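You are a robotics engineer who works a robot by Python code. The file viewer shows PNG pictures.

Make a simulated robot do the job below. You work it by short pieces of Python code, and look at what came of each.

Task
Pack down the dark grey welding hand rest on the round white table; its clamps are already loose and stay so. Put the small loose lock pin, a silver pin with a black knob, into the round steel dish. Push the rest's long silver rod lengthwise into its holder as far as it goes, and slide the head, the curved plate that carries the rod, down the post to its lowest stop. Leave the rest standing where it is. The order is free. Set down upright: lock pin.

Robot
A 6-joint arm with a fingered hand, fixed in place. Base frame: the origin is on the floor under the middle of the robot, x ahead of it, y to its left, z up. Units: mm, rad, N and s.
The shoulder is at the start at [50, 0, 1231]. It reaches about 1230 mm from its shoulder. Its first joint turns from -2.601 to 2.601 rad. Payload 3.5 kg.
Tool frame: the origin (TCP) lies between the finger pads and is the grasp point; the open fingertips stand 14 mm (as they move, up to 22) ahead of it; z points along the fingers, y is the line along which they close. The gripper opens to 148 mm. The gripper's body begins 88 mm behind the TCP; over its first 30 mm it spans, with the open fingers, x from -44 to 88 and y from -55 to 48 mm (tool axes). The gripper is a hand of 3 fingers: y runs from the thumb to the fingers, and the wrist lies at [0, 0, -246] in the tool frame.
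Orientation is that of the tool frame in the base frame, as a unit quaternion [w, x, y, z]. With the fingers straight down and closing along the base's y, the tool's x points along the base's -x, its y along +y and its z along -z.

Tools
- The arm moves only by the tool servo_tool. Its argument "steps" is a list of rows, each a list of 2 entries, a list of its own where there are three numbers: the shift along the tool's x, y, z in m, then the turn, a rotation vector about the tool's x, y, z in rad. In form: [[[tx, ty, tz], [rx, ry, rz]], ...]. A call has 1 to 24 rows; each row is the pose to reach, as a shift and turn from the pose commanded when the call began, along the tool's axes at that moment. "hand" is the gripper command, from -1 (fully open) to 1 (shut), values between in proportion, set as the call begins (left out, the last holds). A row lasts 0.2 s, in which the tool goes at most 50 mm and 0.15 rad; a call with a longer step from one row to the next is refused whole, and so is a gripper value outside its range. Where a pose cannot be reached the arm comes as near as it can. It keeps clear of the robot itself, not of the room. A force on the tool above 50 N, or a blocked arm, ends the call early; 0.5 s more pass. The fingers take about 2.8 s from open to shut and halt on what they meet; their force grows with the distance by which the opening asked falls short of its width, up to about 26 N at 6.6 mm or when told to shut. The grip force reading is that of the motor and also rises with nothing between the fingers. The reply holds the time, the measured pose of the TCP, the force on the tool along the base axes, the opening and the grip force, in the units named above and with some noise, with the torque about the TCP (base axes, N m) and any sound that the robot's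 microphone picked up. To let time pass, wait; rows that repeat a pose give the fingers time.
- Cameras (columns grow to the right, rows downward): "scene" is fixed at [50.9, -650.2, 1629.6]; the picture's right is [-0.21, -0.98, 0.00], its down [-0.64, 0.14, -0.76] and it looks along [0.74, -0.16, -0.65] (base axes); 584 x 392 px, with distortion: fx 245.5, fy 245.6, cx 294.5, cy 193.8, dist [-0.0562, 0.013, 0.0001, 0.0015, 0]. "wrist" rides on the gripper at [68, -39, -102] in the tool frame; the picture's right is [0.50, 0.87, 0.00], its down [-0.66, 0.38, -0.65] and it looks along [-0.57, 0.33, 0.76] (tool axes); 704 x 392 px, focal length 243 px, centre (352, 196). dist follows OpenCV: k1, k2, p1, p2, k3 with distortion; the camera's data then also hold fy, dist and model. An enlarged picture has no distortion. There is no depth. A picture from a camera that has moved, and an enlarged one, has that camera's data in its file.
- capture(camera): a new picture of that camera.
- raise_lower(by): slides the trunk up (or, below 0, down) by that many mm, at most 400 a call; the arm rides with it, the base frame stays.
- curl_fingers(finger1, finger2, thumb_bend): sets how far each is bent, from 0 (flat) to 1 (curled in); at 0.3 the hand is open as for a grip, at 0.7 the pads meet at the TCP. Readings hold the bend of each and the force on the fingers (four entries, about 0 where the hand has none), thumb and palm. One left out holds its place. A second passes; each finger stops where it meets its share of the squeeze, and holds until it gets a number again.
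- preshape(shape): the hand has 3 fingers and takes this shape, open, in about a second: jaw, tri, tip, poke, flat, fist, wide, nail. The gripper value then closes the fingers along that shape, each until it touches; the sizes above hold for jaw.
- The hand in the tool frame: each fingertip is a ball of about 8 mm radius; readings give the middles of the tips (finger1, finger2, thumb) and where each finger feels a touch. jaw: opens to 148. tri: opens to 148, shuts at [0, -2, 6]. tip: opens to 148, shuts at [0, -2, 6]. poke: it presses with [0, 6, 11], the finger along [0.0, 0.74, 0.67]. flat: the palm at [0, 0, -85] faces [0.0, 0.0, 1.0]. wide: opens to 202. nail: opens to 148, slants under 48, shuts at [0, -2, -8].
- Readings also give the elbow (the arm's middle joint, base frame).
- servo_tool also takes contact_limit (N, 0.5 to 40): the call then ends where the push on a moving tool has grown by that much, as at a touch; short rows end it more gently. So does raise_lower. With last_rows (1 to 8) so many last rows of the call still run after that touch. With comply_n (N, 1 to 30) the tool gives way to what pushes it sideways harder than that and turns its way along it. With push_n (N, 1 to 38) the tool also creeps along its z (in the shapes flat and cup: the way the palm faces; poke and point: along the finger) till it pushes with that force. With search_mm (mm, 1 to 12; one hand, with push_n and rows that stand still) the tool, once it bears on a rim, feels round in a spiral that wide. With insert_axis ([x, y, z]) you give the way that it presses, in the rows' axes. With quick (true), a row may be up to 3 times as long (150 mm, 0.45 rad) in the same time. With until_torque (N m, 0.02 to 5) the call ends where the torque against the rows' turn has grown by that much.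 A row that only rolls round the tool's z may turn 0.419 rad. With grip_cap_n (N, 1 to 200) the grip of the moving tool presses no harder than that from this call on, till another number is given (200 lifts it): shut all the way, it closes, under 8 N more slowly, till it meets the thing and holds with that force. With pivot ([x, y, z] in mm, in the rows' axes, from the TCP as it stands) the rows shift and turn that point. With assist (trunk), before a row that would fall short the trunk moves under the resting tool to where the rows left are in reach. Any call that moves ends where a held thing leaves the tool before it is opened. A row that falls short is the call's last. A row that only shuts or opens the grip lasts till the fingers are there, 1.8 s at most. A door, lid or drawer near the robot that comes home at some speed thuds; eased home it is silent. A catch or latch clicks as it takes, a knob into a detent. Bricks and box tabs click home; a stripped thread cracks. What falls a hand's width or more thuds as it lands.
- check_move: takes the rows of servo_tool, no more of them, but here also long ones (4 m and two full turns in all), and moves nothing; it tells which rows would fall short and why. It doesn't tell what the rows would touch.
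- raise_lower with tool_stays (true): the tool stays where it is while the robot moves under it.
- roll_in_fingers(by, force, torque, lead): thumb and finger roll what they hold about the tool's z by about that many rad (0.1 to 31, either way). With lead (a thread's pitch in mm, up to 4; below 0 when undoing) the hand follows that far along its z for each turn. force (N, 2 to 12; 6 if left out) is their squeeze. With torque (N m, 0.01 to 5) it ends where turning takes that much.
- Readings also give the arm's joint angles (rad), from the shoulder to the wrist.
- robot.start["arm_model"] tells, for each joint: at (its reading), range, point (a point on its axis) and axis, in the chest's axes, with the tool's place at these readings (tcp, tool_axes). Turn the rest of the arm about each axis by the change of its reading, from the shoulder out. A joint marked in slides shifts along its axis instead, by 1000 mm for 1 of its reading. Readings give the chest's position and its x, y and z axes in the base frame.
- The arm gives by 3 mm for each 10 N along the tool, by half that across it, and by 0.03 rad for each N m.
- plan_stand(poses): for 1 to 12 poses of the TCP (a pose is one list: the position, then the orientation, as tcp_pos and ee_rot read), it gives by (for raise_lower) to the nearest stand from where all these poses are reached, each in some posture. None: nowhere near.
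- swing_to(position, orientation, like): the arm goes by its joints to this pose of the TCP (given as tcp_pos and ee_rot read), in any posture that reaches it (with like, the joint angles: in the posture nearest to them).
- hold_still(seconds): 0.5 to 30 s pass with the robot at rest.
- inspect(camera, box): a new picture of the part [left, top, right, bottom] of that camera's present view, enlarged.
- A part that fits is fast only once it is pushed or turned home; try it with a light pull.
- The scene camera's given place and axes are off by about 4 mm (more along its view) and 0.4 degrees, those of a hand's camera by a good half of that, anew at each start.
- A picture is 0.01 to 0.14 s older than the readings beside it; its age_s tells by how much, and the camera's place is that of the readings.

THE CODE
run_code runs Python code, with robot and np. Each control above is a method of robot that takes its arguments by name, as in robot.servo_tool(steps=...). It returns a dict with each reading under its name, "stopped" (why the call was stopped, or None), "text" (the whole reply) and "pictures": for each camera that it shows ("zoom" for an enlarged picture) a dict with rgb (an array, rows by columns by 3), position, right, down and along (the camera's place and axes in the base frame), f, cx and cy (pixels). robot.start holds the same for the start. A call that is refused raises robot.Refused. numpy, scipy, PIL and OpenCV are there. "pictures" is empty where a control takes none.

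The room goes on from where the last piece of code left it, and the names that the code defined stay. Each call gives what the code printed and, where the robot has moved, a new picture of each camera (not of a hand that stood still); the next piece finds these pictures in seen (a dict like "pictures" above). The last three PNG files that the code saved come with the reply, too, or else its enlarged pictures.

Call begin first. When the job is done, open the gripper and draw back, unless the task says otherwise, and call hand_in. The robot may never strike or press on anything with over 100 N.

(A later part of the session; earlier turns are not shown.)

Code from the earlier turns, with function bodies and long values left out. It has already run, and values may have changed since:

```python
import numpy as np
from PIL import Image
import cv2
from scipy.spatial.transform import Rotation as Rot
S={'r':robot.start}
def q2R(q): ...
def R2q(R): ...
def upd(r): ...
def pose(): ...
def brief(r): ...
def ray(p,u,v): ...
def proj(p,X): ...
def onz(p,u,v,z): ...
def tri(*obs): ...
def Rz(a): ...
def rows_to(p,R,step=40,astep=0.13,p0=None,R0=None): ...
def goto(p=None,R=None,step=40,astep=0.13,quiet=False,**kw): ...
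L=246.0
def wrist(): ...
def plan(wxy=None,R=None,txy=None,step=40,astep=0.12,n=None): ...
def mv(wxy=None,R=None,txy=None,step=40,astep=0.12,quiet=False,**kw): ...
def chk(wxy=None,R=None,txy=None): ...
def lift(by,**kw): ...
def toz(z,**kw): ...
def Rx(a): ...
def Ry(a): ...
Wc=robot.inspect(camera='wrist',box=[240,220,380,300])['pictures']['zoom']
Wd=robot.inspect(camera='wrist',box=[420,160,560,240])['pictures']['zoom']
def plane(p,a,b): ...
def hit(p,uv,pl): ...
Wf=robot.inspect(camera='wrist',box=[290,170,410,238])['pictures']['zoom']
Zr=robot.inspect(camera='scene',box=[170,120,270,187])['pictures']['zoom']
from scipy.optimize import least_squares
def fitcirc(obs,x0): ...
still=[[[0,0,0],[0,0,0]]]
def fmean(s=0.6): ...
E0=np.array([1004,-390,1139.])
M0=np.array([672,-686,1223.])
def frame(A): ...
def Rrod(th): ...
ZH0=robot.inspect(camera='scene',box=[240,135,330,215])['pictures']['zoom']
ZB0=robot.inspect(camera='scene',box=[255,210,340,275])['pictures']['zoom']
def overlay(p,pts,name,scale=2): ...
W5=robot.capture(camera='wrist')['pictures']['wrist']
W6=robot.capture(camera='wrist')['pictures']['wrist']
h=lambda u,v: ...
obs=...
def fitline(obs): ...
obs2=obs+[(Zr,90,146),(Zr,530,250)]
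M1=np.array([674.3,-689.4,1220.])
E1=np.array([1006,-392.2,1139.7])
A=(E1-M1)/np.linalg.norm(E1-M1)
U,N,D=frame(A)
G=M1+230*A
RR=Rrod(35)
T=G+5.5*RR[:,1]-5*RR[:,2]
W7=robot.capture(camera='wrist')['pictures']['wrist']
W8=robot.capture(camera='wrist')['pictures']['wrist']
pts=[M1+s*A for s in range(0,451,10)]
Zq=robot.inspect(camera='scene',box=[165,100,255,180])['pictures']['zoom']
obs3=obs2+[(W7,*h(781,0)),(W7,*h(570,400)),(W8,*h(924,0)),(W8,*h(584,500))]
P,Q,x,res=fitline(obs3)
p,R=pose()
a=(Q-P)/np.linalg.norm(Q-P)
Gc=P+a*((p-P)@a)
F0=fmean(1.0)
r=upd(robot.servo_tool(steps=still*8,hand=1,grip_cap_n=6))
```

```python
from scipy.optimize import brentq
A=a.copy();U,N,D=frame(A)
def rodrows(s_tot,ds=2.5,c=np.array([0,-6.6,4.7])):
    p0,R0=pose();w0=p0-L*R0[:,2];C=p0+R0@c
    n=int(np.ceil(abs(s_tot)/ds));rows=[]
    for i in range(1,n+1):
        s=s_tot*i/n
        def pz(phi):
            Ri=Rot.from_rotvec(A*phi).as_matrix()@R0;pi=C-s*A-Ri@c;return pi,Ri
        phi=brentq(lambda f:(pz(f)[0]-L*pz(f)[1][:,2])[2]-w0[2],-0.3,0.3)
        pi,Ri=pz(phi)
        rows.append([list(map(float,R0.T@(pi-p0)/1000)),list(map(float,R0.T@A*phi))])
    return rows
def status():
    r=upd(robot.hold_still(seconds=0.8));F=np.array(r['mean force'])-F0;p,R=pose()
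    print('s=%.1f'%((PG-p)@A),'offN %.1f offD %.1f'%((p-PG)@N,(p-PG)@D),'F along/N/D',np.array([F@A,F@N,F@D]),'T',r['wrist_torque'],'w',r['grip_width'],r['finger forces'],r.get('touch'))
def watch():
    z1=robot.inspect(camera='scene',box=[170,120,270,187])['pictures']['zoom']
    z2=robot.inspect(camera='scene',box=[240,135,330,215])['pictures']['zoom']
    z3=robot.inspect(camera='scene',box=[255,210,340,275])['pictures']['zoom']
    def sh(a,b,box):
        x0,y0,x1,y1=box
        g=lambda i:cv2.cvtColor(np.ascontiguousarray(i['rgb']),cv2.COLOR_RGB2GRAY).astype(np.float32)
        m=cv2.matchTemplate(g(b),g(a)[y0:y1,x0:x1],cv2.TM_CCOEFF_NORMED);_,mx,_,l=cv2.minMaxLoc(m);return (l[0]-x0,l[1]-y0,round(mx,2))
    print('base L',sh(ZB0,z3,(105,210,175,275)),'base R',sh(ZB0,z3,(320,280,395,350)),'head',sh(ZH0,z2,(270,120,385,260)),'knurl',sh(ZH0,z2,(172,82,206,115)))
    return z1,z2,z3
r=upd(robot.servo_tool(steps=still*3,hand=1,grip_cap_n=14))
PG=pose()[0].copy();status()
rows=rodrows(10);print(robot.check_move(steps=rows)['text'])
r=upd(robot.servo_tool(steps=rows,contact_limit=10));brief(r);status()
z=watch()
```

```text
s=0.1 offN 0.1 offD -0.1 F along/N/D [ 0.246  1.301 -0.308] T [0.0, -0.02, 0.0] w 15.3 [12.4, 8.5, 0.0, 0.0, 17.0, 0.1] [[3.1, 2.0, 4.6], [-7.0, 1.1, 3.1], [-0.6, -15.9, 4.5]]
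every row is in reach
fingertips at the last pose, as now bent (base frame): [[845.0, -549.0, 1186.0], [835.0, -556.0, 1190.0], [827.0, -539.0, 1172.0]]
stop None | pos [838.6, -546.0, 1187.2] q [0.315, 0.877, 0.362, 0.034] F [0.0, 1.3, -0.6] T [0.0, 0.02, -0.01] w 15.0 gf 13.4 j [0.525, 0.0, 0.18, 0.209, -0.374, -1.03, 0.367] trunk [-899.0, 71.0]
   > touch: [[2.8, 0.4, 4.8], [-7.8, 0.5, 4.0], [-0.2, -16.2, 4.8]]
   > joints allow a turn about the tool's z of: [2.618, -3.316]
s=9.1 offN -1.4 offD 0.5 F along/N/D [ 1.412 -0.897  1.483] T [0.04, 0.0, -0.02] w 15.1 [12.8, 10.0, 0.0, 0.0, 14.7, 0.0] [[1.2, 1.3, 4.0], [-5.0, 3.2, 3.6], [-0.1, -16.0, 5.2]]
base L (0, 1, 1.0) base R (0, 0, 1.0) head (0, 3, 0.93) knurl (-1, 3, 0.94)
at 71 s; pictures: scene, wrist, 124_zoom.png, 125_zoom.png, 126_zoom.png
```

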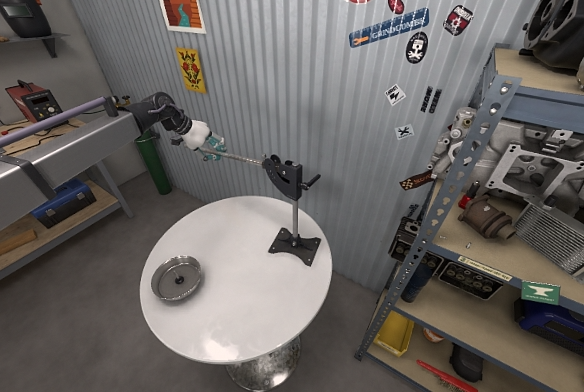

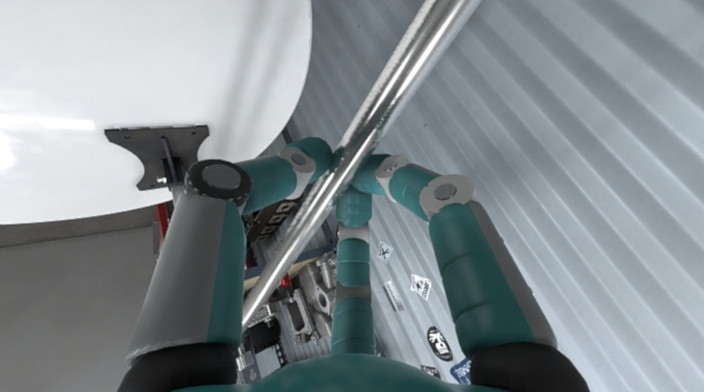

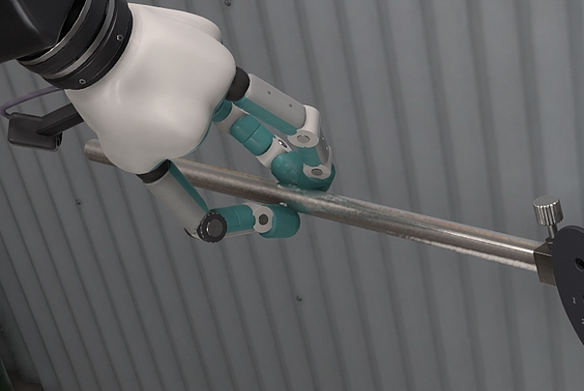

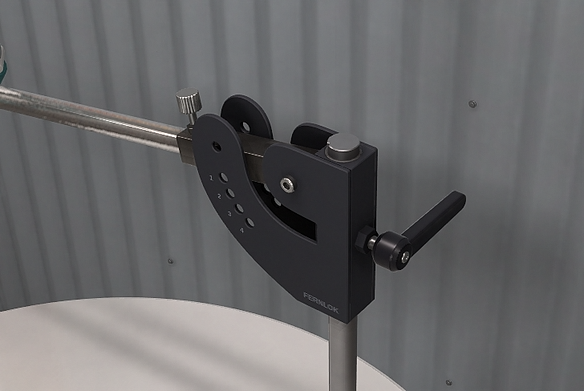

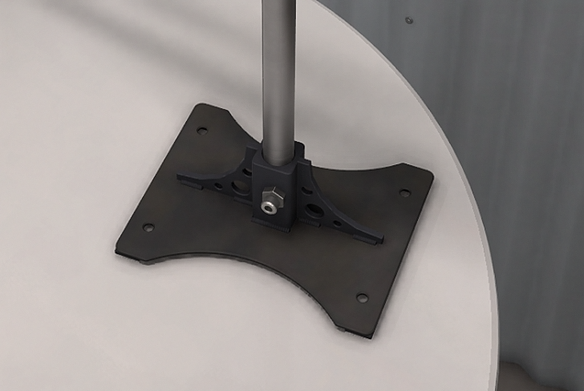

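```python
for k in range(2):
    r=upd(robot.servo_tool(steps=rodrows(10,ds=2),contact_limit=5));print(r['stopped'],r['ft_force']);status()
    z=watch()
    if r['stopped']: break
```

```text
None [-0.5, 1.2, -3.6]
s=20.3 offN -2.2 offD 0.5 F along/N/D [ 1.255 -0.947  3.462] T [0.03, 0.05, 0.01] w 14.9 [13.5, 0.1, 0.1, 0.0, 14.6, 0.0] [[0.7, 2.2, 4.3], None, [0.3, -15.2, 4.9]]
base L (0, 1, 1.0) base R (0, 0, 1.0) head (0, 3, 0.93) knurl (-1, 3, 0.84)
None [1.9, 0.7, -3.3]
s=26.5 offN -2.1 offD -0.1 F along/N/D [2.208 0.485 2.966] T [0.05, 0.02, 0.02] w 14.9 [14.3, 0.0, 0.0, 0.0, 14.1, 0.0] [[0.9, 2.9, 4.5], None, [0.1, -15.7, 5.3]]
base L (0, 0, 1.0) base R (0, 0, 1.0) head (0, 4, 0.93) knurl (0, 3, 0.95)
at 75 s; pictures: scene, wrist, 135_zoom.png, 136_zoom.png, 137_zoom.png
```

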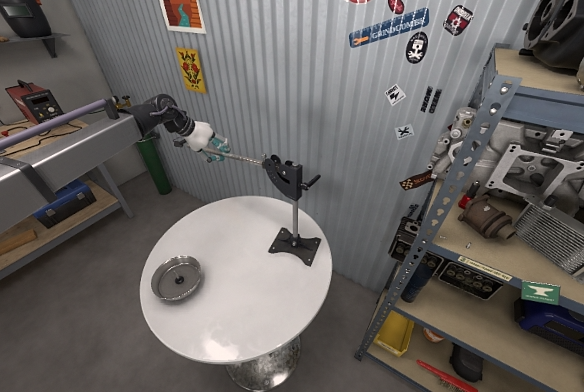

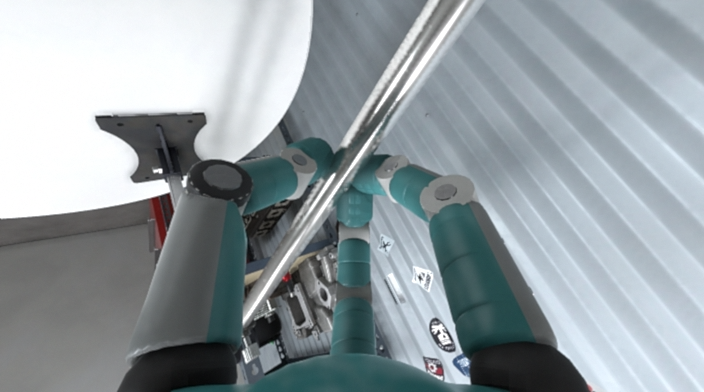

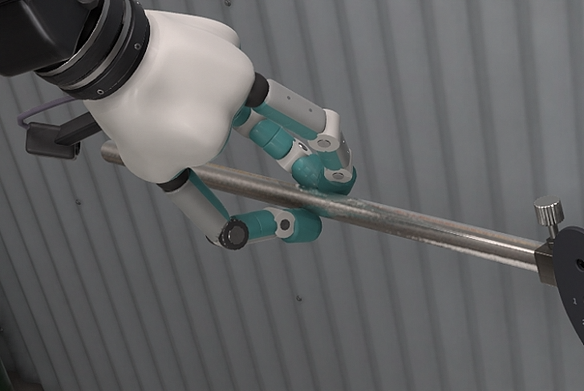

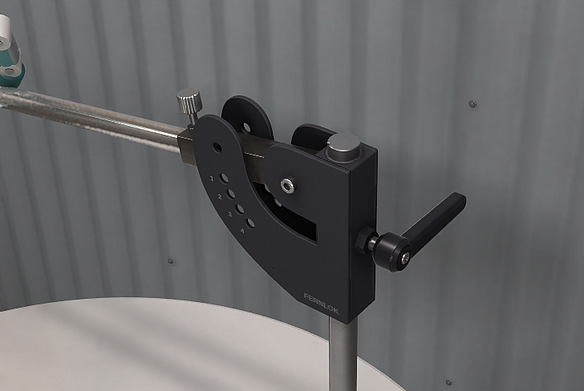

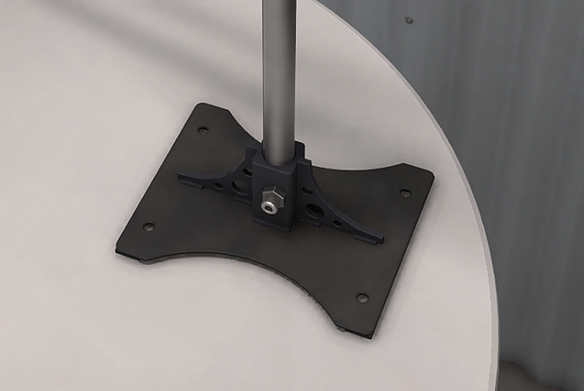

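```python
r=upd(robot.raise_lower(by=-1));status()
for k in range(2):
    r=upd(robot.servo_tool(steps=rodrows(10,ds=2),contact_limit=4));print(r['stopped'],r['ft_force']);status()
    z=watch()
    if r['stopped']: break
```

```text
s=26.8 offN -2.2 offD 0.3 F along/N/D [1.687 0.887 1.424] T [0.05, 0.02, -0.01] w 14.6 [14.8, 0.1, 0.0, 0.1, 14.0, 0.1] [[0.3, 3.5, 4.4], None, [-0.1, -14.5, 5.0]]
None [2.6, 0.3, -0.1]
s=39.7 offN -2.0 offD 2.3 F along/N/D [1.819 0.156 0.506] T [0.02, -0.01, 0.01] w 14.5 [15.2, 0.1, 0.0, 0.1, 13.9, 0.0] [[0.4, 3.6, 3.7], None, [0.4, -14.7, 5.8]]
base L (0, 0, 1.0) base R (0, 0, 1.0) head (0, 5, 0.93) knurl (0, 5, 0.91)
None [1.4, 1.3, -2.8]
s=50.1 offN -1.6 offD 1.0 F along/N/D [ 2.045 -1.088  2.741] T [0.0, 0.03, 0.0] w 14.5 [14.5, 0.0, 0.0, 0.1, 15.1, 0.0] [[0.8, 3.3, 3.3], None, [0.1, -14.5, 4.6]]
base L (0, 0, 1.0) base R (0, 0, 1.0) head (0, 5, 0.93) knurl (0, 5, 0.96)
at 81 s; pictures: scene, wrist, 148_zoom.png, 149_zoom.png, 150_zoom.png
```

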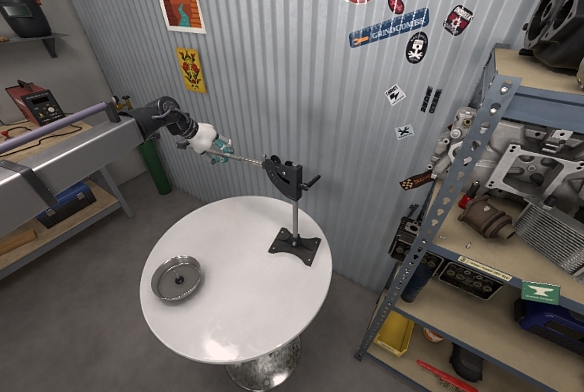

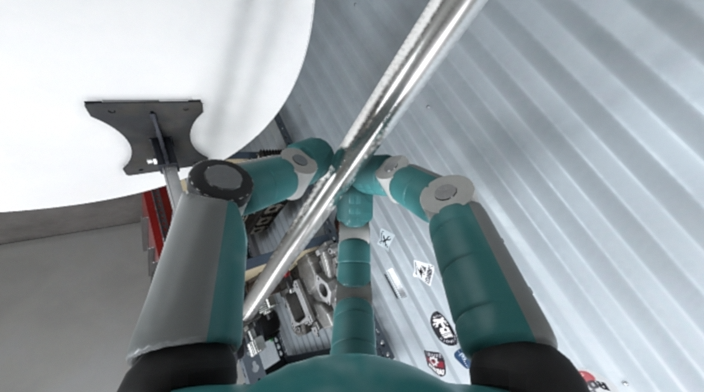

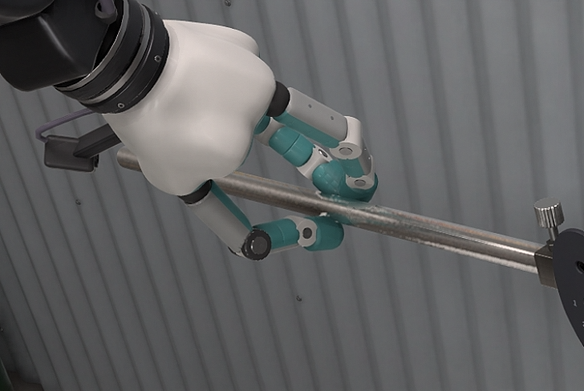

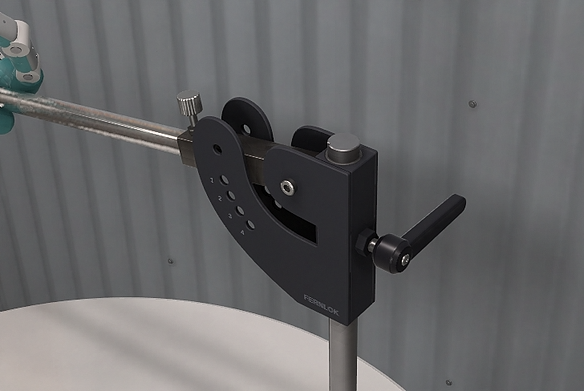

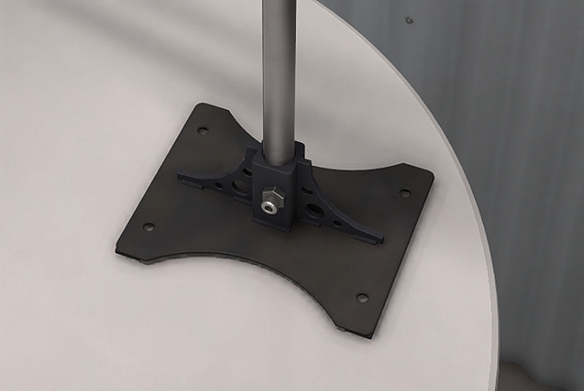

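```python
def Falong():
    F=np.array(S['r']['mean force'])-F0;return F@A
r=upd(robot.raise_lower(by=-1));status()
for k in range(5):
    r=upd(robot.servo_tool(steps=rodrows(6,ds=1.5),contact_limit=3.5));print(r['stopped'],r['ft_force']);status()
    z=watch()
    if r['stopped'] or Falong()>3.5: break
```

```text
s=50.2 offN -1.7 offD 1.3 F along/N/D [1.574 0.423 1.099] T [0.05, 0.0, 0.0] w 14.5 [15.4, 0.0, 0.0, 0.0, 14.0, 0.0] [[1.1, 3.1, 3.7], None, [0.1, -14.5, 4.6]]
None [0.9, 0.4, -2.8]
s=54.1 offN -0.9 offD 2.9 F along/N/D [ 1.997 -0.169  2.272] T [0.04, 0.05, -0.01] w 15.2 [15.1, 0.0, 0.0, 0.0, 14.6, 0.1] [[1.5, 3.9, 3.4], None, [0.7, -15.0, 4.8]]
base L (0, 0, 1.0) base R (0, 0, 1.0) head (0, 6, 0.93) knurl (0, 6, 0.94)
stopped in row 4: the force on the tool changed by as much as was asked; the commanded pose now lies on the row's line, as far along as the tool got [2.4, 3.0, -4.2]
s=54.6 offN -0.7 offD 2.8 F along/N/D [ 3.89  -0.78   3.019] T [0.04, 0.02, -0.02] w 14.9 [14.9, 0.1, 0.1, 0.0, 15.1, 0.0] [[1.7, 2.4, 3.6], None, [0.2, -15.2, 5.3]]
base L (0, 1, 1.0) base R (0, 0, 1.0) head (0, 6, 0.9) knurl (1, 6, 0.81)
at 87 s; pictures: scene, wrist, 161_zoom.png, 162_zoom.png, 163_zoom.png
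```

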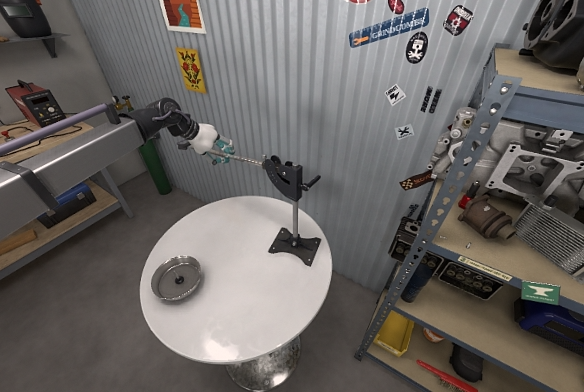

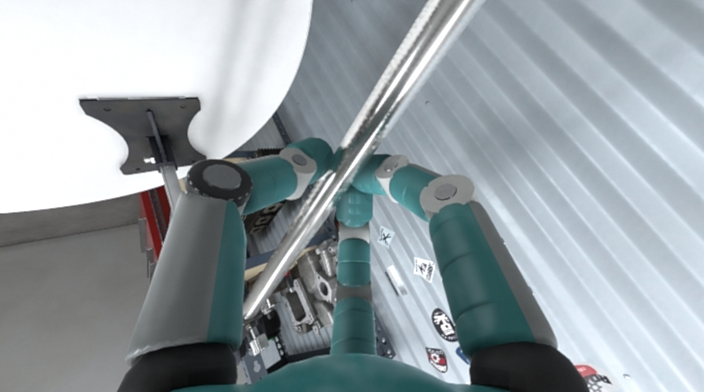

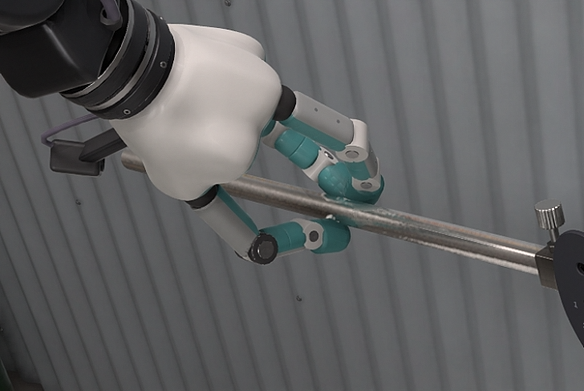

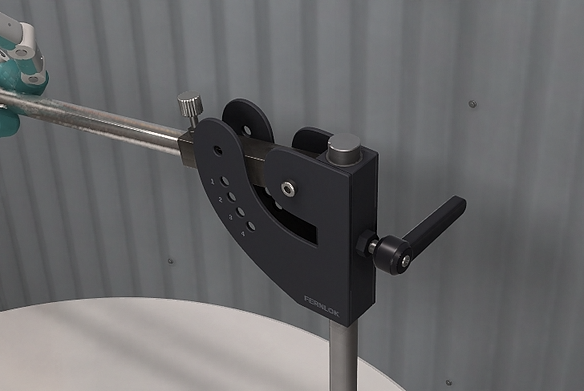

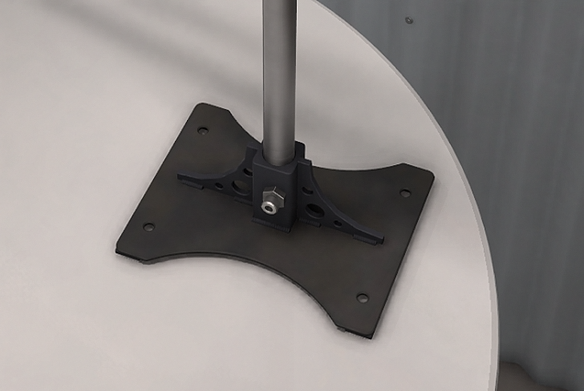

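```python
def endz(): return robot.inspect(camera='scene',box=[180,135,280,180])['pictures']['zoom']
e0=endz()
r=upd(robot.raise_lower(by=-1));status()
r=upd(robot.servo_tool(steps=rodrows(3,ds=1),contact_limit=6));print(r['stopped'],r['ft_force']);status()
z=watch();e1=endz()
Image.fromarray(np.vstack([e0['rgb'],e1['rgb']])).save('a.png')
Image.fromarray(np.hstack([z[1]['rgb'],z[2]['rgb']])).save('b.png')
```

```text
s=54.1 offN -1.2 offD 2.7 F along/N/D [3.173 0.14  1.877] T [0.04, -0.04, 0.01] w 14.9 [15.8, 0.1, 0.0, 0.1, 14.2, 0.0] [[1.1, 3.3, 4.3], None, [0.0, -15.6, 5.4]]
None [4.6, 3.6, -2.5]
s=54.9 offN -1.4 offD 2.4 F along/N/D [6.184 0.087 0.594] T [0.06, -0.02, -0.04] w 14.8 [15.3, 0.0, 0.0, 0.1, 13.9, 0.0] [[0.6, 2.3, 3.9], None, [0.2, -14.6, 4.8]]
base L (0, 1, 1.0) base R (1, 0, 1.0) head (1, 8, 0.92) knurl (1, 7, 0.91)
at 90 s; pictures: scene, wrist, a.png, b.png
```

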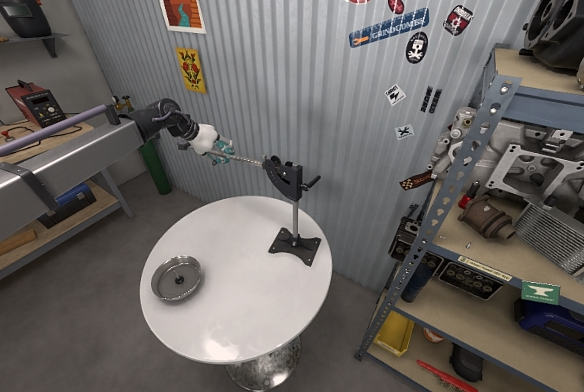

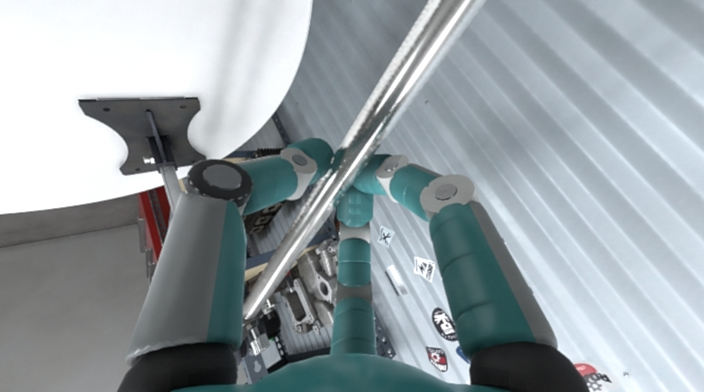

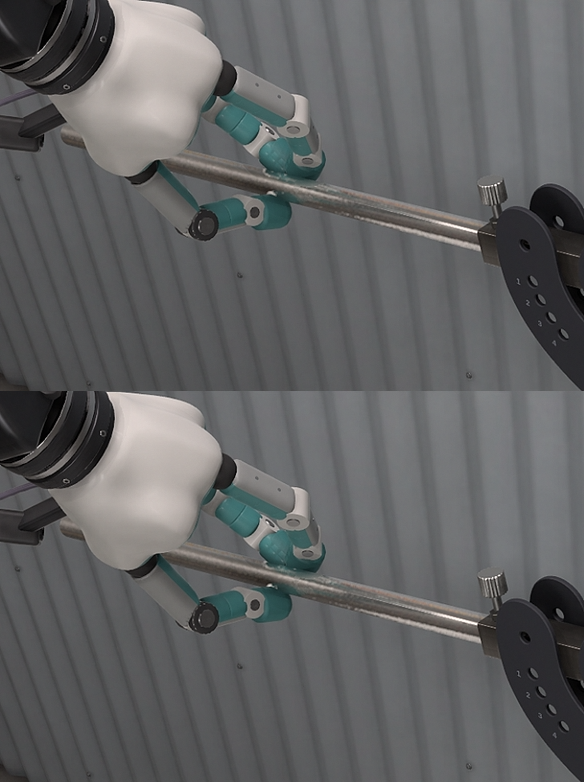

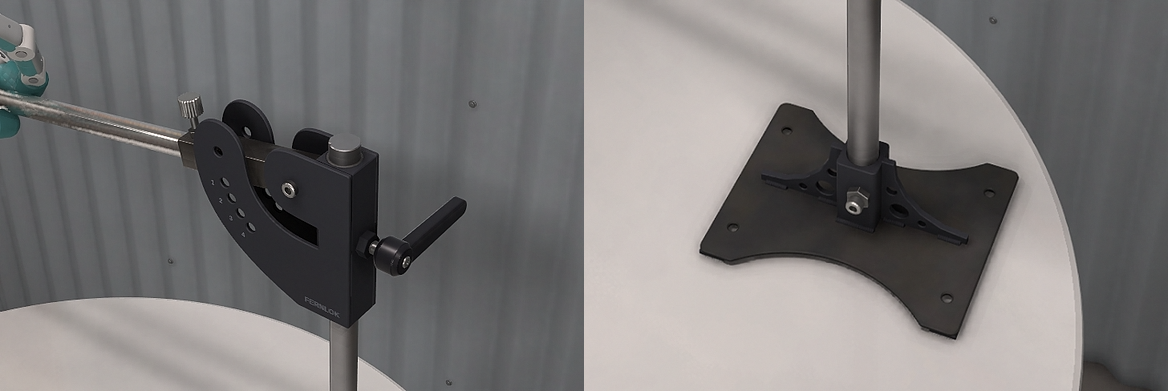

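```python
r=upd(robot.servo_tool(steps=rodrows(3,ds=1),contact_limit=5));print(r['stopped'],r['ft_force']);status()
z=watch();e2=endz()
def shf(a,b,box):
    x0,y0,x1,y1=box
    g=lambda i:cv2.resize(cv2.cvtColor(np.ascontiguousarray(i['rgb']),cv2.COLOR_RGB2GRAY).astype(np.float32),None,fx=4,fy=4,interpolation=cv2.INTER_CUBIC)
    m=cv2.matchTemplate(g(b),g(a)[4*y0:4*y1,4*x0:4*x1],cv2.TM_CCOEFF_NORMED);_,mx,_,l=cv2.minMaxLoc(m);return (l[0]/4-x0,l[1]/4-y0,round(mx,2))
for e in (e1,e2): print('rod end',shf(e0,e,(55,120,78,150)),'holder',shf(e0,e,(470,170,560,270)),'fingers',shf(e0,e,(255,140,330,230)))
Image.fromarray(np.vstack([e0['rgb'],e2['rgb']])).save('a.png')
```

```text
None [5.6, 4.4, -0.4]
s=56.1 offN -0.9 offD 1.8 F along/N/D [ 7.33   0.076 -0.151] T [0.06, -0.04, -0.01] w 14.8 [15.4, 0.0, 0.0, 0.0, 13.4, 0.0] [[0.9, 3.6, 4.3], None, [-0.2, -15.1, 5.2]]
base L (1, 1, 0.99) base R (2, 1, 1.0) head (4, 10, 0.9) knurl (4, 9, 0.9)
rod end (0.0, 2.0, 0.95) holder (0.25, 1.25, 0.99) fingers (0.0, 1.25, 0.97)
rod end (2.5, 2.75, 0.87) holder (3.75, 2.75, 0.99) fingers (2.5, 2.0, 0.96)
at 91 s; pictures: scene, wrist, a.png
```

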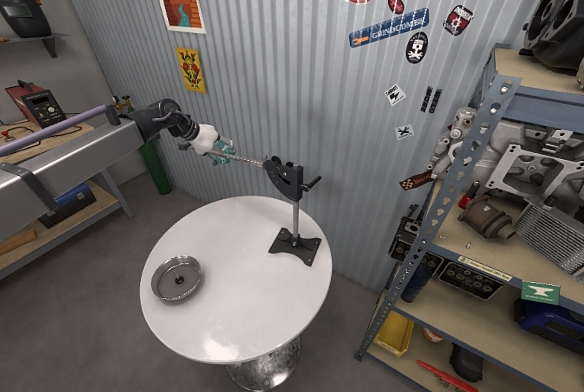

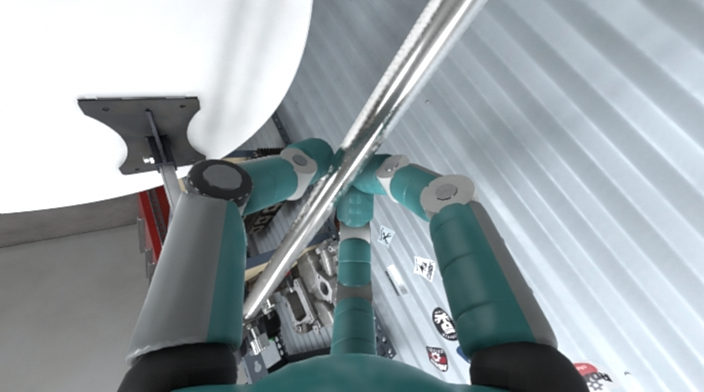

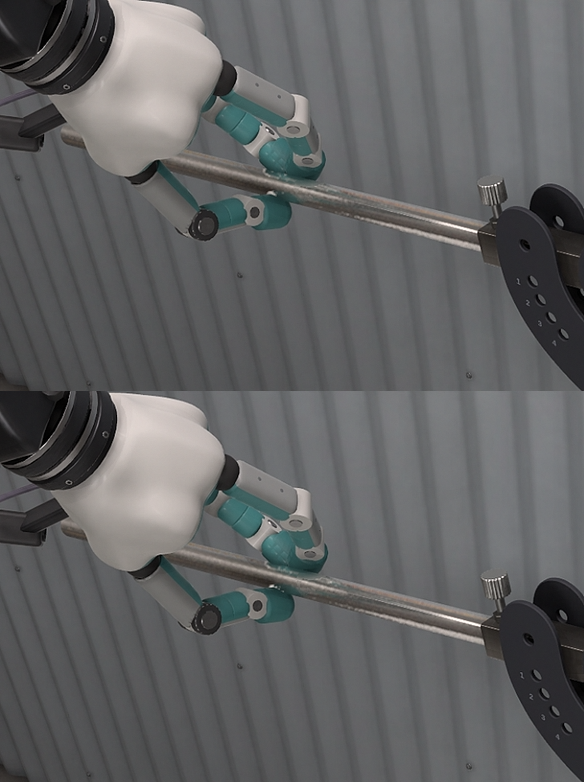

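```python
for k in range(3):
    r=upd(robot.servo_tool(steps=rodrows(-1.2,ds=1.2)));status()
    if Falong()<5: break
r=upd(robot.servo_tool(steps=still*3,hand=1,grip_cap_n=4));status()
r=upd(robot.servo_tool(steps=still*4,hand=0.4));status()
z=watch();e3=endz()
print('rod end',shf(e0,e3,(55,120,78,150)),'holder',shf(e0,e3,(470,170,560,270)))
Image.fromarray(np.vstack([e0['rgb'],e3['rgb']])).save('a.png')
```

```text
s=56.1 offN -1.0 offD 1.9 F along/N/D [6.378 0.095 1.026] T [0.06, -0.02, 0.01] w 14.8 [15.2, 0.0, 0.1, 0.0, 13.7, 0.1] [[1.7, 2.3, 4.6], None, [0.1, -15.1, 5.3]]
s=56.9 offN -3.4 offD 2.1 F along/N/D [5.191 0.071 2.276] T [0.04, -0.02, 0.01] w 14.8 [14.9, 0.1, 0.0, 0.0, 14.3, 0.1] [[1.4, 2.8, 4.5], None, [0.7, -15.4, 4.9]]
s=56.8 offN -3.2 offD 2.1 F along/N/D [ 3.921 -0.221  3.145] T [0.03, -0.01, 0.01] w 14.8 [14.5, 0.0, 0.0, 0.0, 14.8, 0.0] [[0.9, 3.2, 4.0], None, [-0.6, -15.3, 5.7]]
s=56.9 offN -3.1 offD 2.0 F along/N/D [ 3.789 -0.292  3.108] T [0.03, -0.06, -0.02] w 14.8 [2.9, 1.5, 0.0, 0.1, 6.0, 0.1] [[3.4, 0.7, 5.2], [-5.9, 1.4, 3.8], [-0.5, -16.6, 4.4]]
s=56.4 offN -3.2 offD 1.6 F along/N/D [-0.312 -0.139  0.066] T [0.03, -0.02, 0.01] w 44.6 [0.1, 0.1, 0.0, 0.0, 0.1, 0.0] None
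base L (2, 2, 0.99) base R (2, 1, 1.0) head (2, 11, 0.9) knurl (2, 11, 0.9)
rod end (2.0, 4.0, 0.98) holder (1.75, 5.25, 0.99)
at 100 s; pictures: scene, wrist, a.png
```

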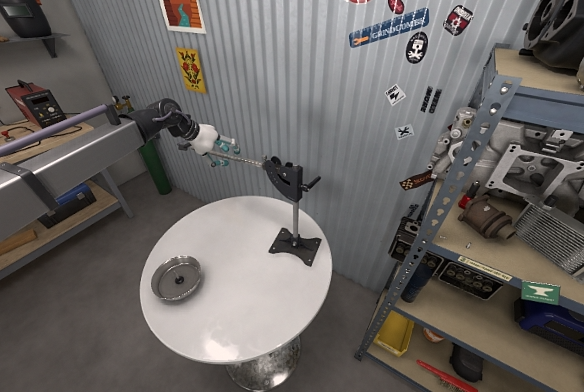

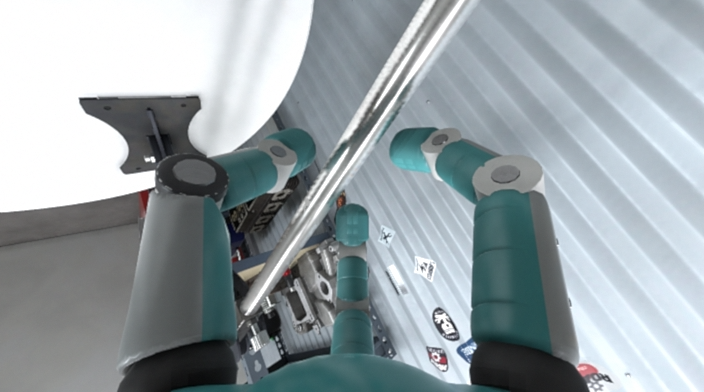

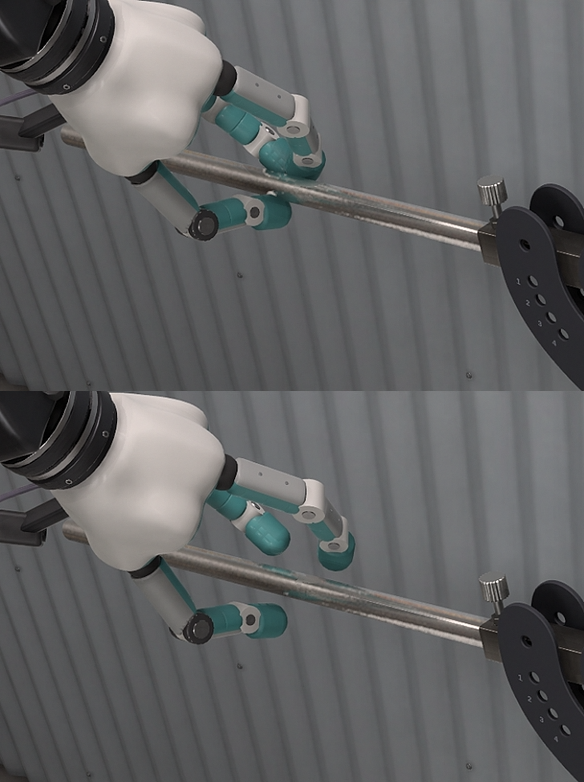

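```python
r=upd(robot.servo_tool(steps=still*6,hand=-1,grip_cap_n=200));brief(r)
r=lift(70,contact_limit=4)
p,R=pose()
r=mv(txy=p-150*N,R=R,step=20)
e4=endz();z=watch()
print('rod end',shf(e3,e4,(55,120,78,150)),'holder',shf(e3,e4,(470,170,560,270)))
```

```text
stop None | pos [802.4, -576.0, 1194.3] q [0.344, 0.866, 0.361, 0.044] F [0.2, 0.0, 0.1] T [0.03, 0.0, 0.0] w 148.0 gf 0.0 j [0.578, 0.0, 0.168, 0.197, -0.368, -0.953, 0.321] trunk [-895.0, 75.0]
   > mean force: [-0.18, 0.02, 0.23]
   > joints allow a turn about the tool's z of: [2.618, -3.316]
stop None | pos [802.3, -577.6, 1263.4] q [0.343, 0.866, 0.361, 0.044] F [0.0, -0.5, 0.0] T [-0.01, -0.02, 0.0] w 148.0 gf 0.1 j [0.579, 0.0, 0.168, 0.195, -0.368, -0.953, 0.321] trunk [-965.0, 5.0]
stop None | pos [702.3, -466.3, 1264.3] q [0.343, 0.866, 0.361, 0.044] F [0.1, -0.1, 0.0] T [0.0, 0.0, -0.03] w 148.0 gf 0.0 j [0.52, 0.0, 0.096, 0.124, -0.407, -0.976, 0.386] trunk [-965.0, 5.0]
   > joints allow a turn about the tool's z of: [2.618, -3.316]
base L (2, 2, 0.99) base R (2, 1, 1.0) head (2, 11, 0.9) knurl (2, 11, 0.91)
rod end (38.5, -1.5, 0.6) holder (0.0, 0.0, 1.0)
at 110 s; pictures: scene, wrist, 201_zoom.png, 202_zoom.png, 203_zoom.png
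```

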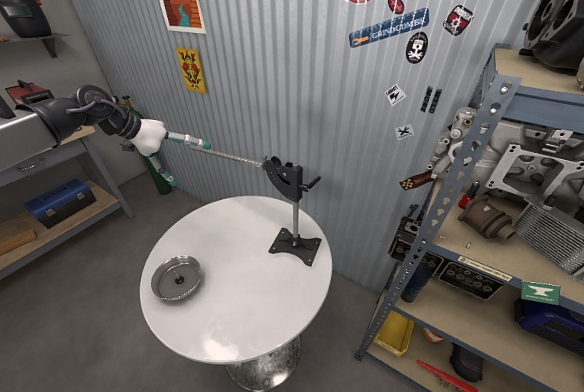

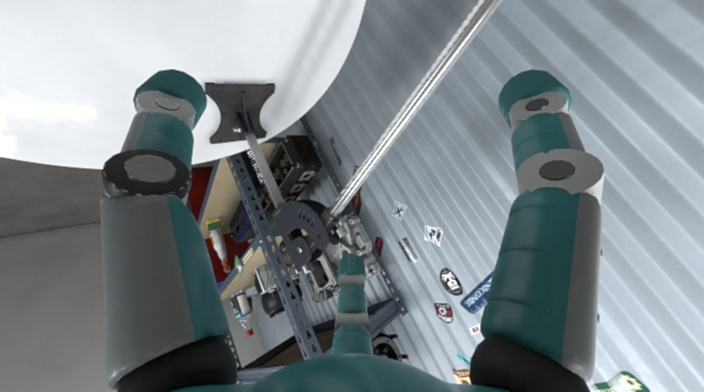

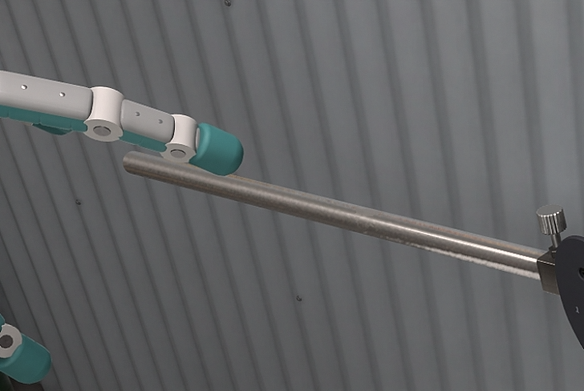

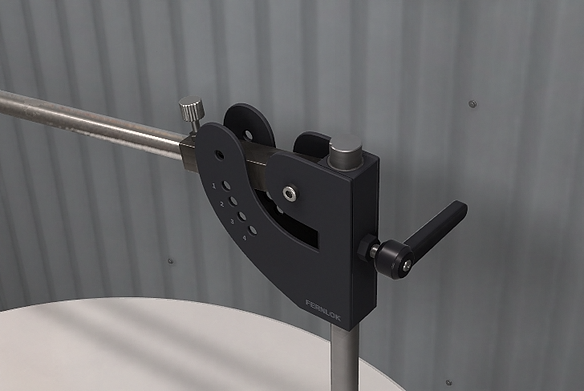

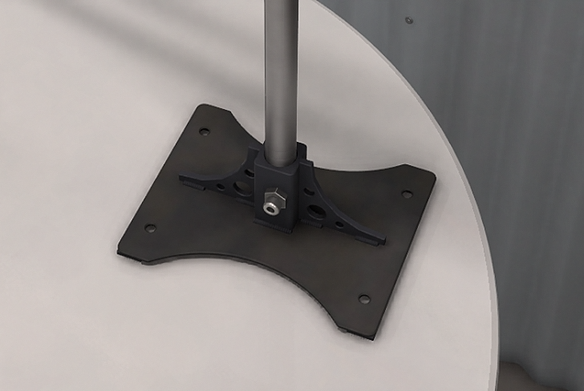

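```python
ZH1=z[1];ZB1=z[2];Zr1=z[0]
r=upd(robot.preshape(shape='poke'));print(r['fingertips'])
def Rpoke(down,lean,az=0):
    t=np.radians(down);n=Rz(az)@N;zt=np.cos(t)*n-np.sin(t)*np.array([0,0,1.]);y=-np.sin(t)*n-np.cos(t)*np.array([0,0,1.])
    R=np.column_stack([np.cross(y,zt),y,zt])
    return R@Rz(lean)
POST=np.array([581,-766.5,0])
def j7(R,w):
    q1=np.arctan2(w[1],w[0]-50);Rl=Rz(-np.degrees(q1))@R;z=Rl[:,2]
    q6=-np.arccos(z[0]);q5=np.arctan2(z[1],-z[2])
    Rb=Rx(np.degrees(q5))@Ry(np.degrees(-q6))@np.array([[0,0,1],[1,0,0],[0,1,0.]])
    M=Rb.T@Rl;return -q1,q5,q6,np.arctan2(M[1,0],M[0,0])
print(j7(pose()[1],wrist()),S['r']['joint angles'])
for lean in (-20,-10,0,10,20):
    R=Rpoke(35,lean);T=POST+30*U+[0,0,1300]
    print(lean,'knuckle u',(R@[0,-48,-35])@U,np.round(j7(R,T-L*R[:,2]),2),np.round(j7(R,T-150*N-L*R[:,2]),2))
```

```text
[[15.0, 8.1, -29.8], [-15.2, 9.4, -30.9], [-0.4, 4.3, 5.1]]
(np.float64(0.5201966529811747), np.float64(-0.40593969216873727), np.float64(-0.9757005639350423), np.float64(0.3867424007516777)) [0.52, 0.0, 0.096, 0.124, -0.405, -0.977, 0.386]
-20 knuckle u 16.416966879632096 [ 0.96  0.17 -0.62  2.59] [ 0.99  0.21 -0.63  2.53]
-10 knuckle u 8.335112528012658 [ 0.96  0.17 -0.62  2.76] [ 0.99  0.21 -0.63  2.71]
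0 knuckle u -9.475805909541253e-16 [ 0.96  0.17 -0.62  2.94] [ 0.99  0.21 -0.63  2.88]
10 knuckle u -8.335112528012655 [ 0.96  0.17 -0.62  3.11] [ 0.99  0.21 -0.63  3.06]
20 knuckle u -16.416966879632096 [ 0.96  0.17 -0.62 -3.  ] [ 0.99  0.21 -0.63 -3.05]
at 112 s; pictures: scene, wrist
```

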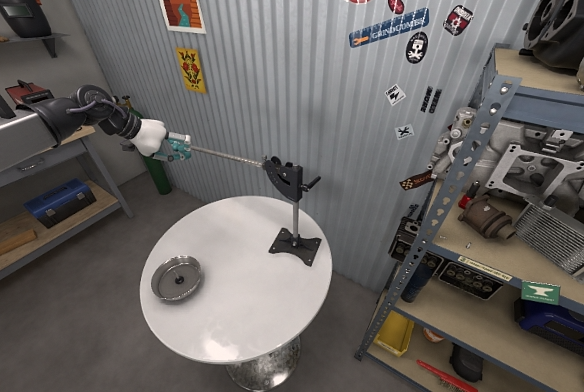

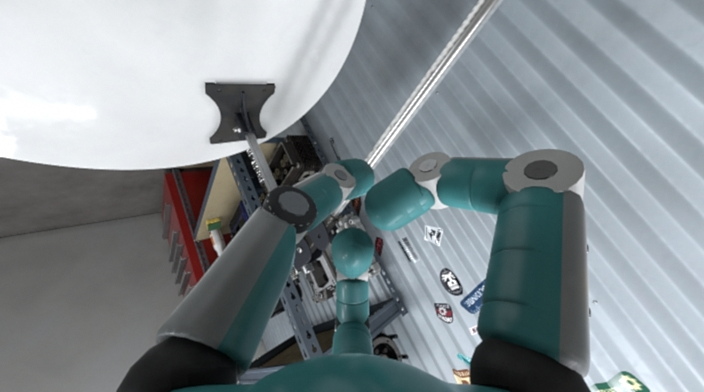

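```python
RH=Rpoke(35,-15)
w=wrist()
chk(w[:2]-40*N[:2],RH)
r=mv(w[:2]-40*N[:2],RH)
T=POST+30*U
chk(txy=T-130*N,R=RH)
r=mv(txy=T-130*N,R=RH,step=30)
Wm=robot.capture(camera='wrist')['pictures']['wrist']
```

```text
would fall short: row 22, 23, 24 (row 22: joint 6 at its end (1 is at the shoulder); short by 3.0 mm and 0.105 rad; another posture of the arm reaches the last pose; with assist the robot looks for a place from which the rows are in reach)
fingertips at the last pose, as now bent (base frame): [[700.0, -439.0, 1324.0], [718.0, -415.0, 1317.0], [730.0, -450.0, 1303.0]]
stop None | pos [736.1, -441.9, 1302.6] q [0.047, -0.561, 0.695, -0.446] F [-0.4, -0.7, -0.2] T [-0.03, -0.04, 0.0] w 0.0 gf 0.1 j [0.506, 0.0, 0.08, 0.105, -0.353, -0.691, 3.016] trunk [-965.0, 5.0]
   > out of reach, approached as far as the arm can: row 24 (row 24: joint 6 at its end (1 is at the shoulder); short by 3.0 mm and 0.122 rad)
   > joints allow a turn about the tool's z of: [0.0, -5.934]
every row is in reach
fingertips at the last pose, as now bent (base frame): [[485.0, -641.0, 1322.0], [504.0, -616.0, 1315.0], [521.0, -654.0, 1304.0]]
stop None | pos [517.5, -651.4, 1307.7] q [0.11, -0.426, 0.78, -0.445] F [-0.6, -0.3, -0.2] T [0.02, 0.01, 0.03] w 0.0 gf 0.0 j [0.986, 0.0, 0.07, 0.094, 0.215, -0.635, 2.618] trunk [-965.0, 5.0]
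   > joints allow a turn about the tool's z of: [0.349, -5.585]
at 119 s; pictures: scene, wrist
```

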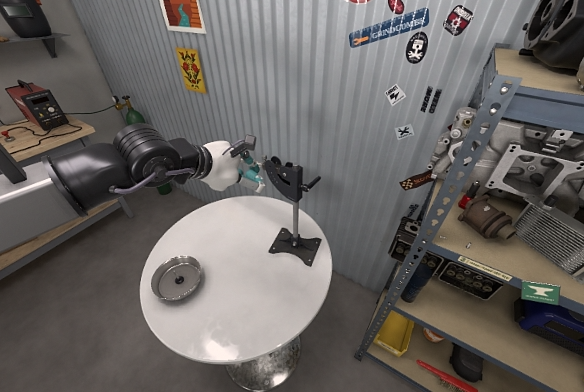

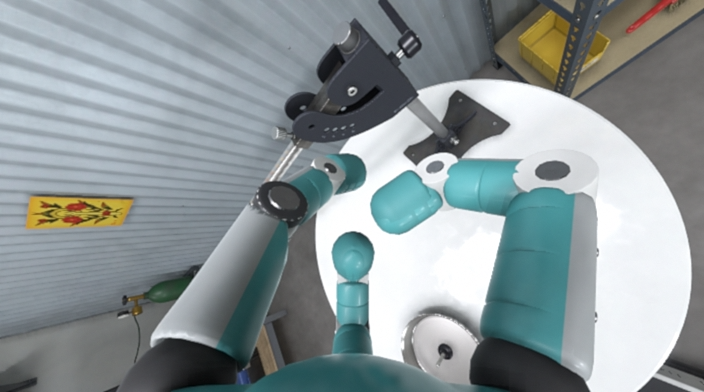

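```python
Wn=robot.inspect(camera='wrist',box=[250,0,470,150])['pictures']['zoom']
r=mv(txy=T-55*N,R=RH,step=20)
Wo=robot.inspect(camera='wrist',box=[250,0,530,190])['pictures']['zoom']
Zo=robot.inspect(camera='scene',box=[230,120,335,205])['pictures']['zoom']
```

```text
stop None | pos [566.2, -704.5, 1308.2] q [0.107, -0.421, 0.781, -0.449] F [-0.4, 0.1, -0.6] T [0.03, 0.01, -0.01] w 0.0 gf 0.2 j [0.969, 0.0, 0.105, 0.129, 0.178, -0.623, 2.663] trunk [-965.0, 5.0]
   > joints allow a turn about the tool's z of: [0.349, -5.585]
at 121 s; pictures: scene, wrist, 213_zoom.png, 215_zoom.png, 216_zoom.png
```

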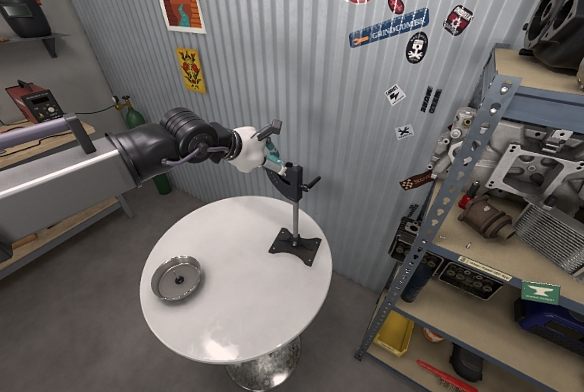

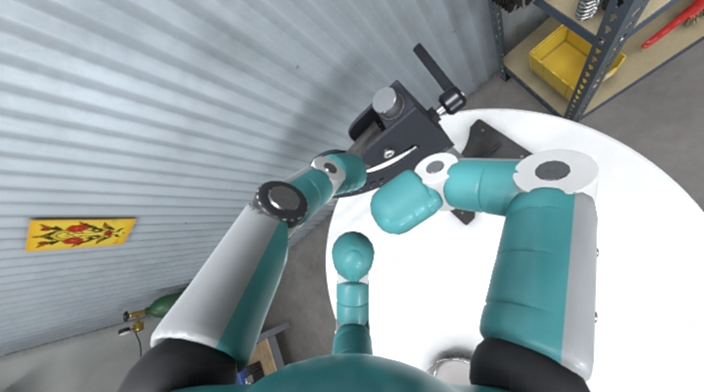

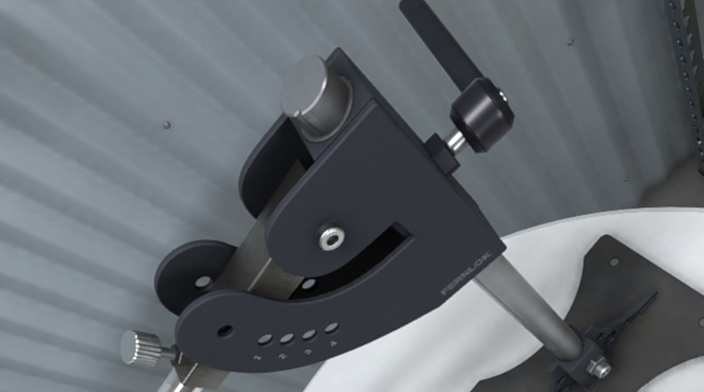

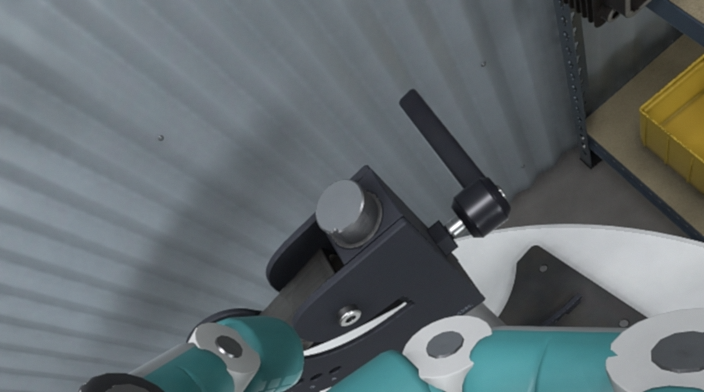

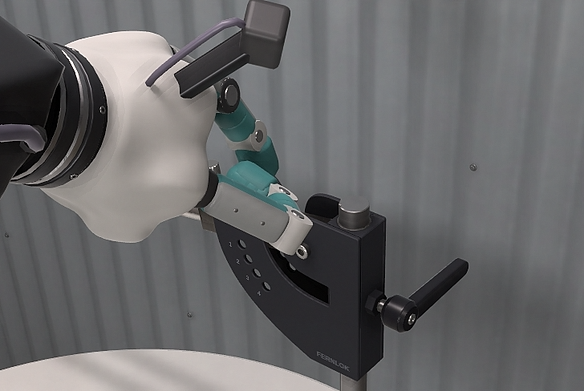

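```python
def loc(X): return np.array([(X-POST)@U,(X-POST)@N,X[2]])
for n,o in dict(post=[(Wn,303,85),(Wo,340,206),(Zo,354,203)],bolt=[(Wn,332,239),(Wo,350,317),(ZH1,290,194)],
  backnear=[(Wn,374,98),(Wo,403,217),(Zo,360,240)],backfar=[(Wn,339,47),(Wo,367,165),(Zo,386,217)],
  botnear=[(Wn,505,250),(Wo,484,300),(Zo,356,380)],hole=[(Wn,226,331),(ZH1,219,155)],basebolt=[(Wn,602,370),(ZB1,272,208)]).items():
    X,e=tri(*o);print(n,X,loc(X),e)
print('collar top',[loc(hit(ZB1,uv,(POST,N))) for uv in [(282,160)]])
p,R=pose();print([loc(p+R@np.array(t)) for t in S['r']['fingertips']],loc(Wo['position']))
```

```text
post [ 580.051 -766.019 1268.648] [  -0.385   -0.992 1268.648] [0.104 0.141 0.052]
bolt [ 589.576 -736.06  1231.344] [  26.714  -16.926 1231.344] [0.147 0.118 0.074]
backnear [ 563.265 -766.363 1254.779] [ -13.108  -11.947 1254.779] [0.289 0.322 0.605]
backfar [ 579.655 -785.087 1256.294] [ -13.415   12.935 1256.294] [0.267 0.119 0.193]
botnear [ 561.479 -763.629 1146.983] [ -12.611  -15.175 1146.983] [0.498 0.366 0.218]
hole [ 634.16 -702.05 1233.01] [  82.61  -12.46 1233.01] [0.152 0.152]
basebolt [ 562.784 -757.296  950.662] [ -7.409 -19.017 950.662] [0.048 0.048]
collar top [array([ -0.577,   0.   , 969.688])]
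[array([  12.772,  -85.383, 1322.498]), array([  43.216,  -89.773, 1315.231]), array([  30.425,  -50.913, 1304.347])] [ -26.293 -106.499 1412.5  ]
at 121 s; pictures: none, as the robot has not moved
```

```python
tipl=np.array([0,4,5.5])
Tt=POST+32*U-0.5*N
r=mv(txy=Tt-RH@tipl,R=RH,step=12)
def tip():
    p,R=pose();return loc(p+R@np.array(S['r']['fingertips'][2]))
r=lift(-30,contact_limit=3)
F0=fmean(1.0);print(F0,tip())
Wp=robot.inspect(camera='wrist',box=[250,60,530,250])['pictures']['zoom']
Zo=robot.inspect(camera='scene',box=[240,125,335,205])['pictures']['zoom']
```

```text
stop None | pos [603.1, -742.5, 1309.8] q [0.108, -0.421, 0.78, -0.449] F [-0.5, 0.1, 0.5] T [0.0, 0.0, -0.01] w 0.0 gf 0.0 j [0.955, 0.0, 0.131, 0.155, 0.161, -0.618, 2.684] trunk [-965.0, 5.0]
   > joints allow a turn about the tool's z of: [0.175, -5.585]
stop None | pos [602.2, -741.5, 1279.6] q [0.107, -0.421, 0.782, -0.446] F [0.3, 0.3, 0.4] T [-0.02, 0.0, 0.03] w 0.0 gf 0.1 j [0.955, 0.0, 0.131, 0.155, 0.159, -0.625, 2.686] trunk [-935.0, 35.0]
[0.14 0.19 0.29] [  32.585    0.712 1275.617]
at 125 s; pictures: scene, wrist, 221_zoom.png, 222_zoom.png
```

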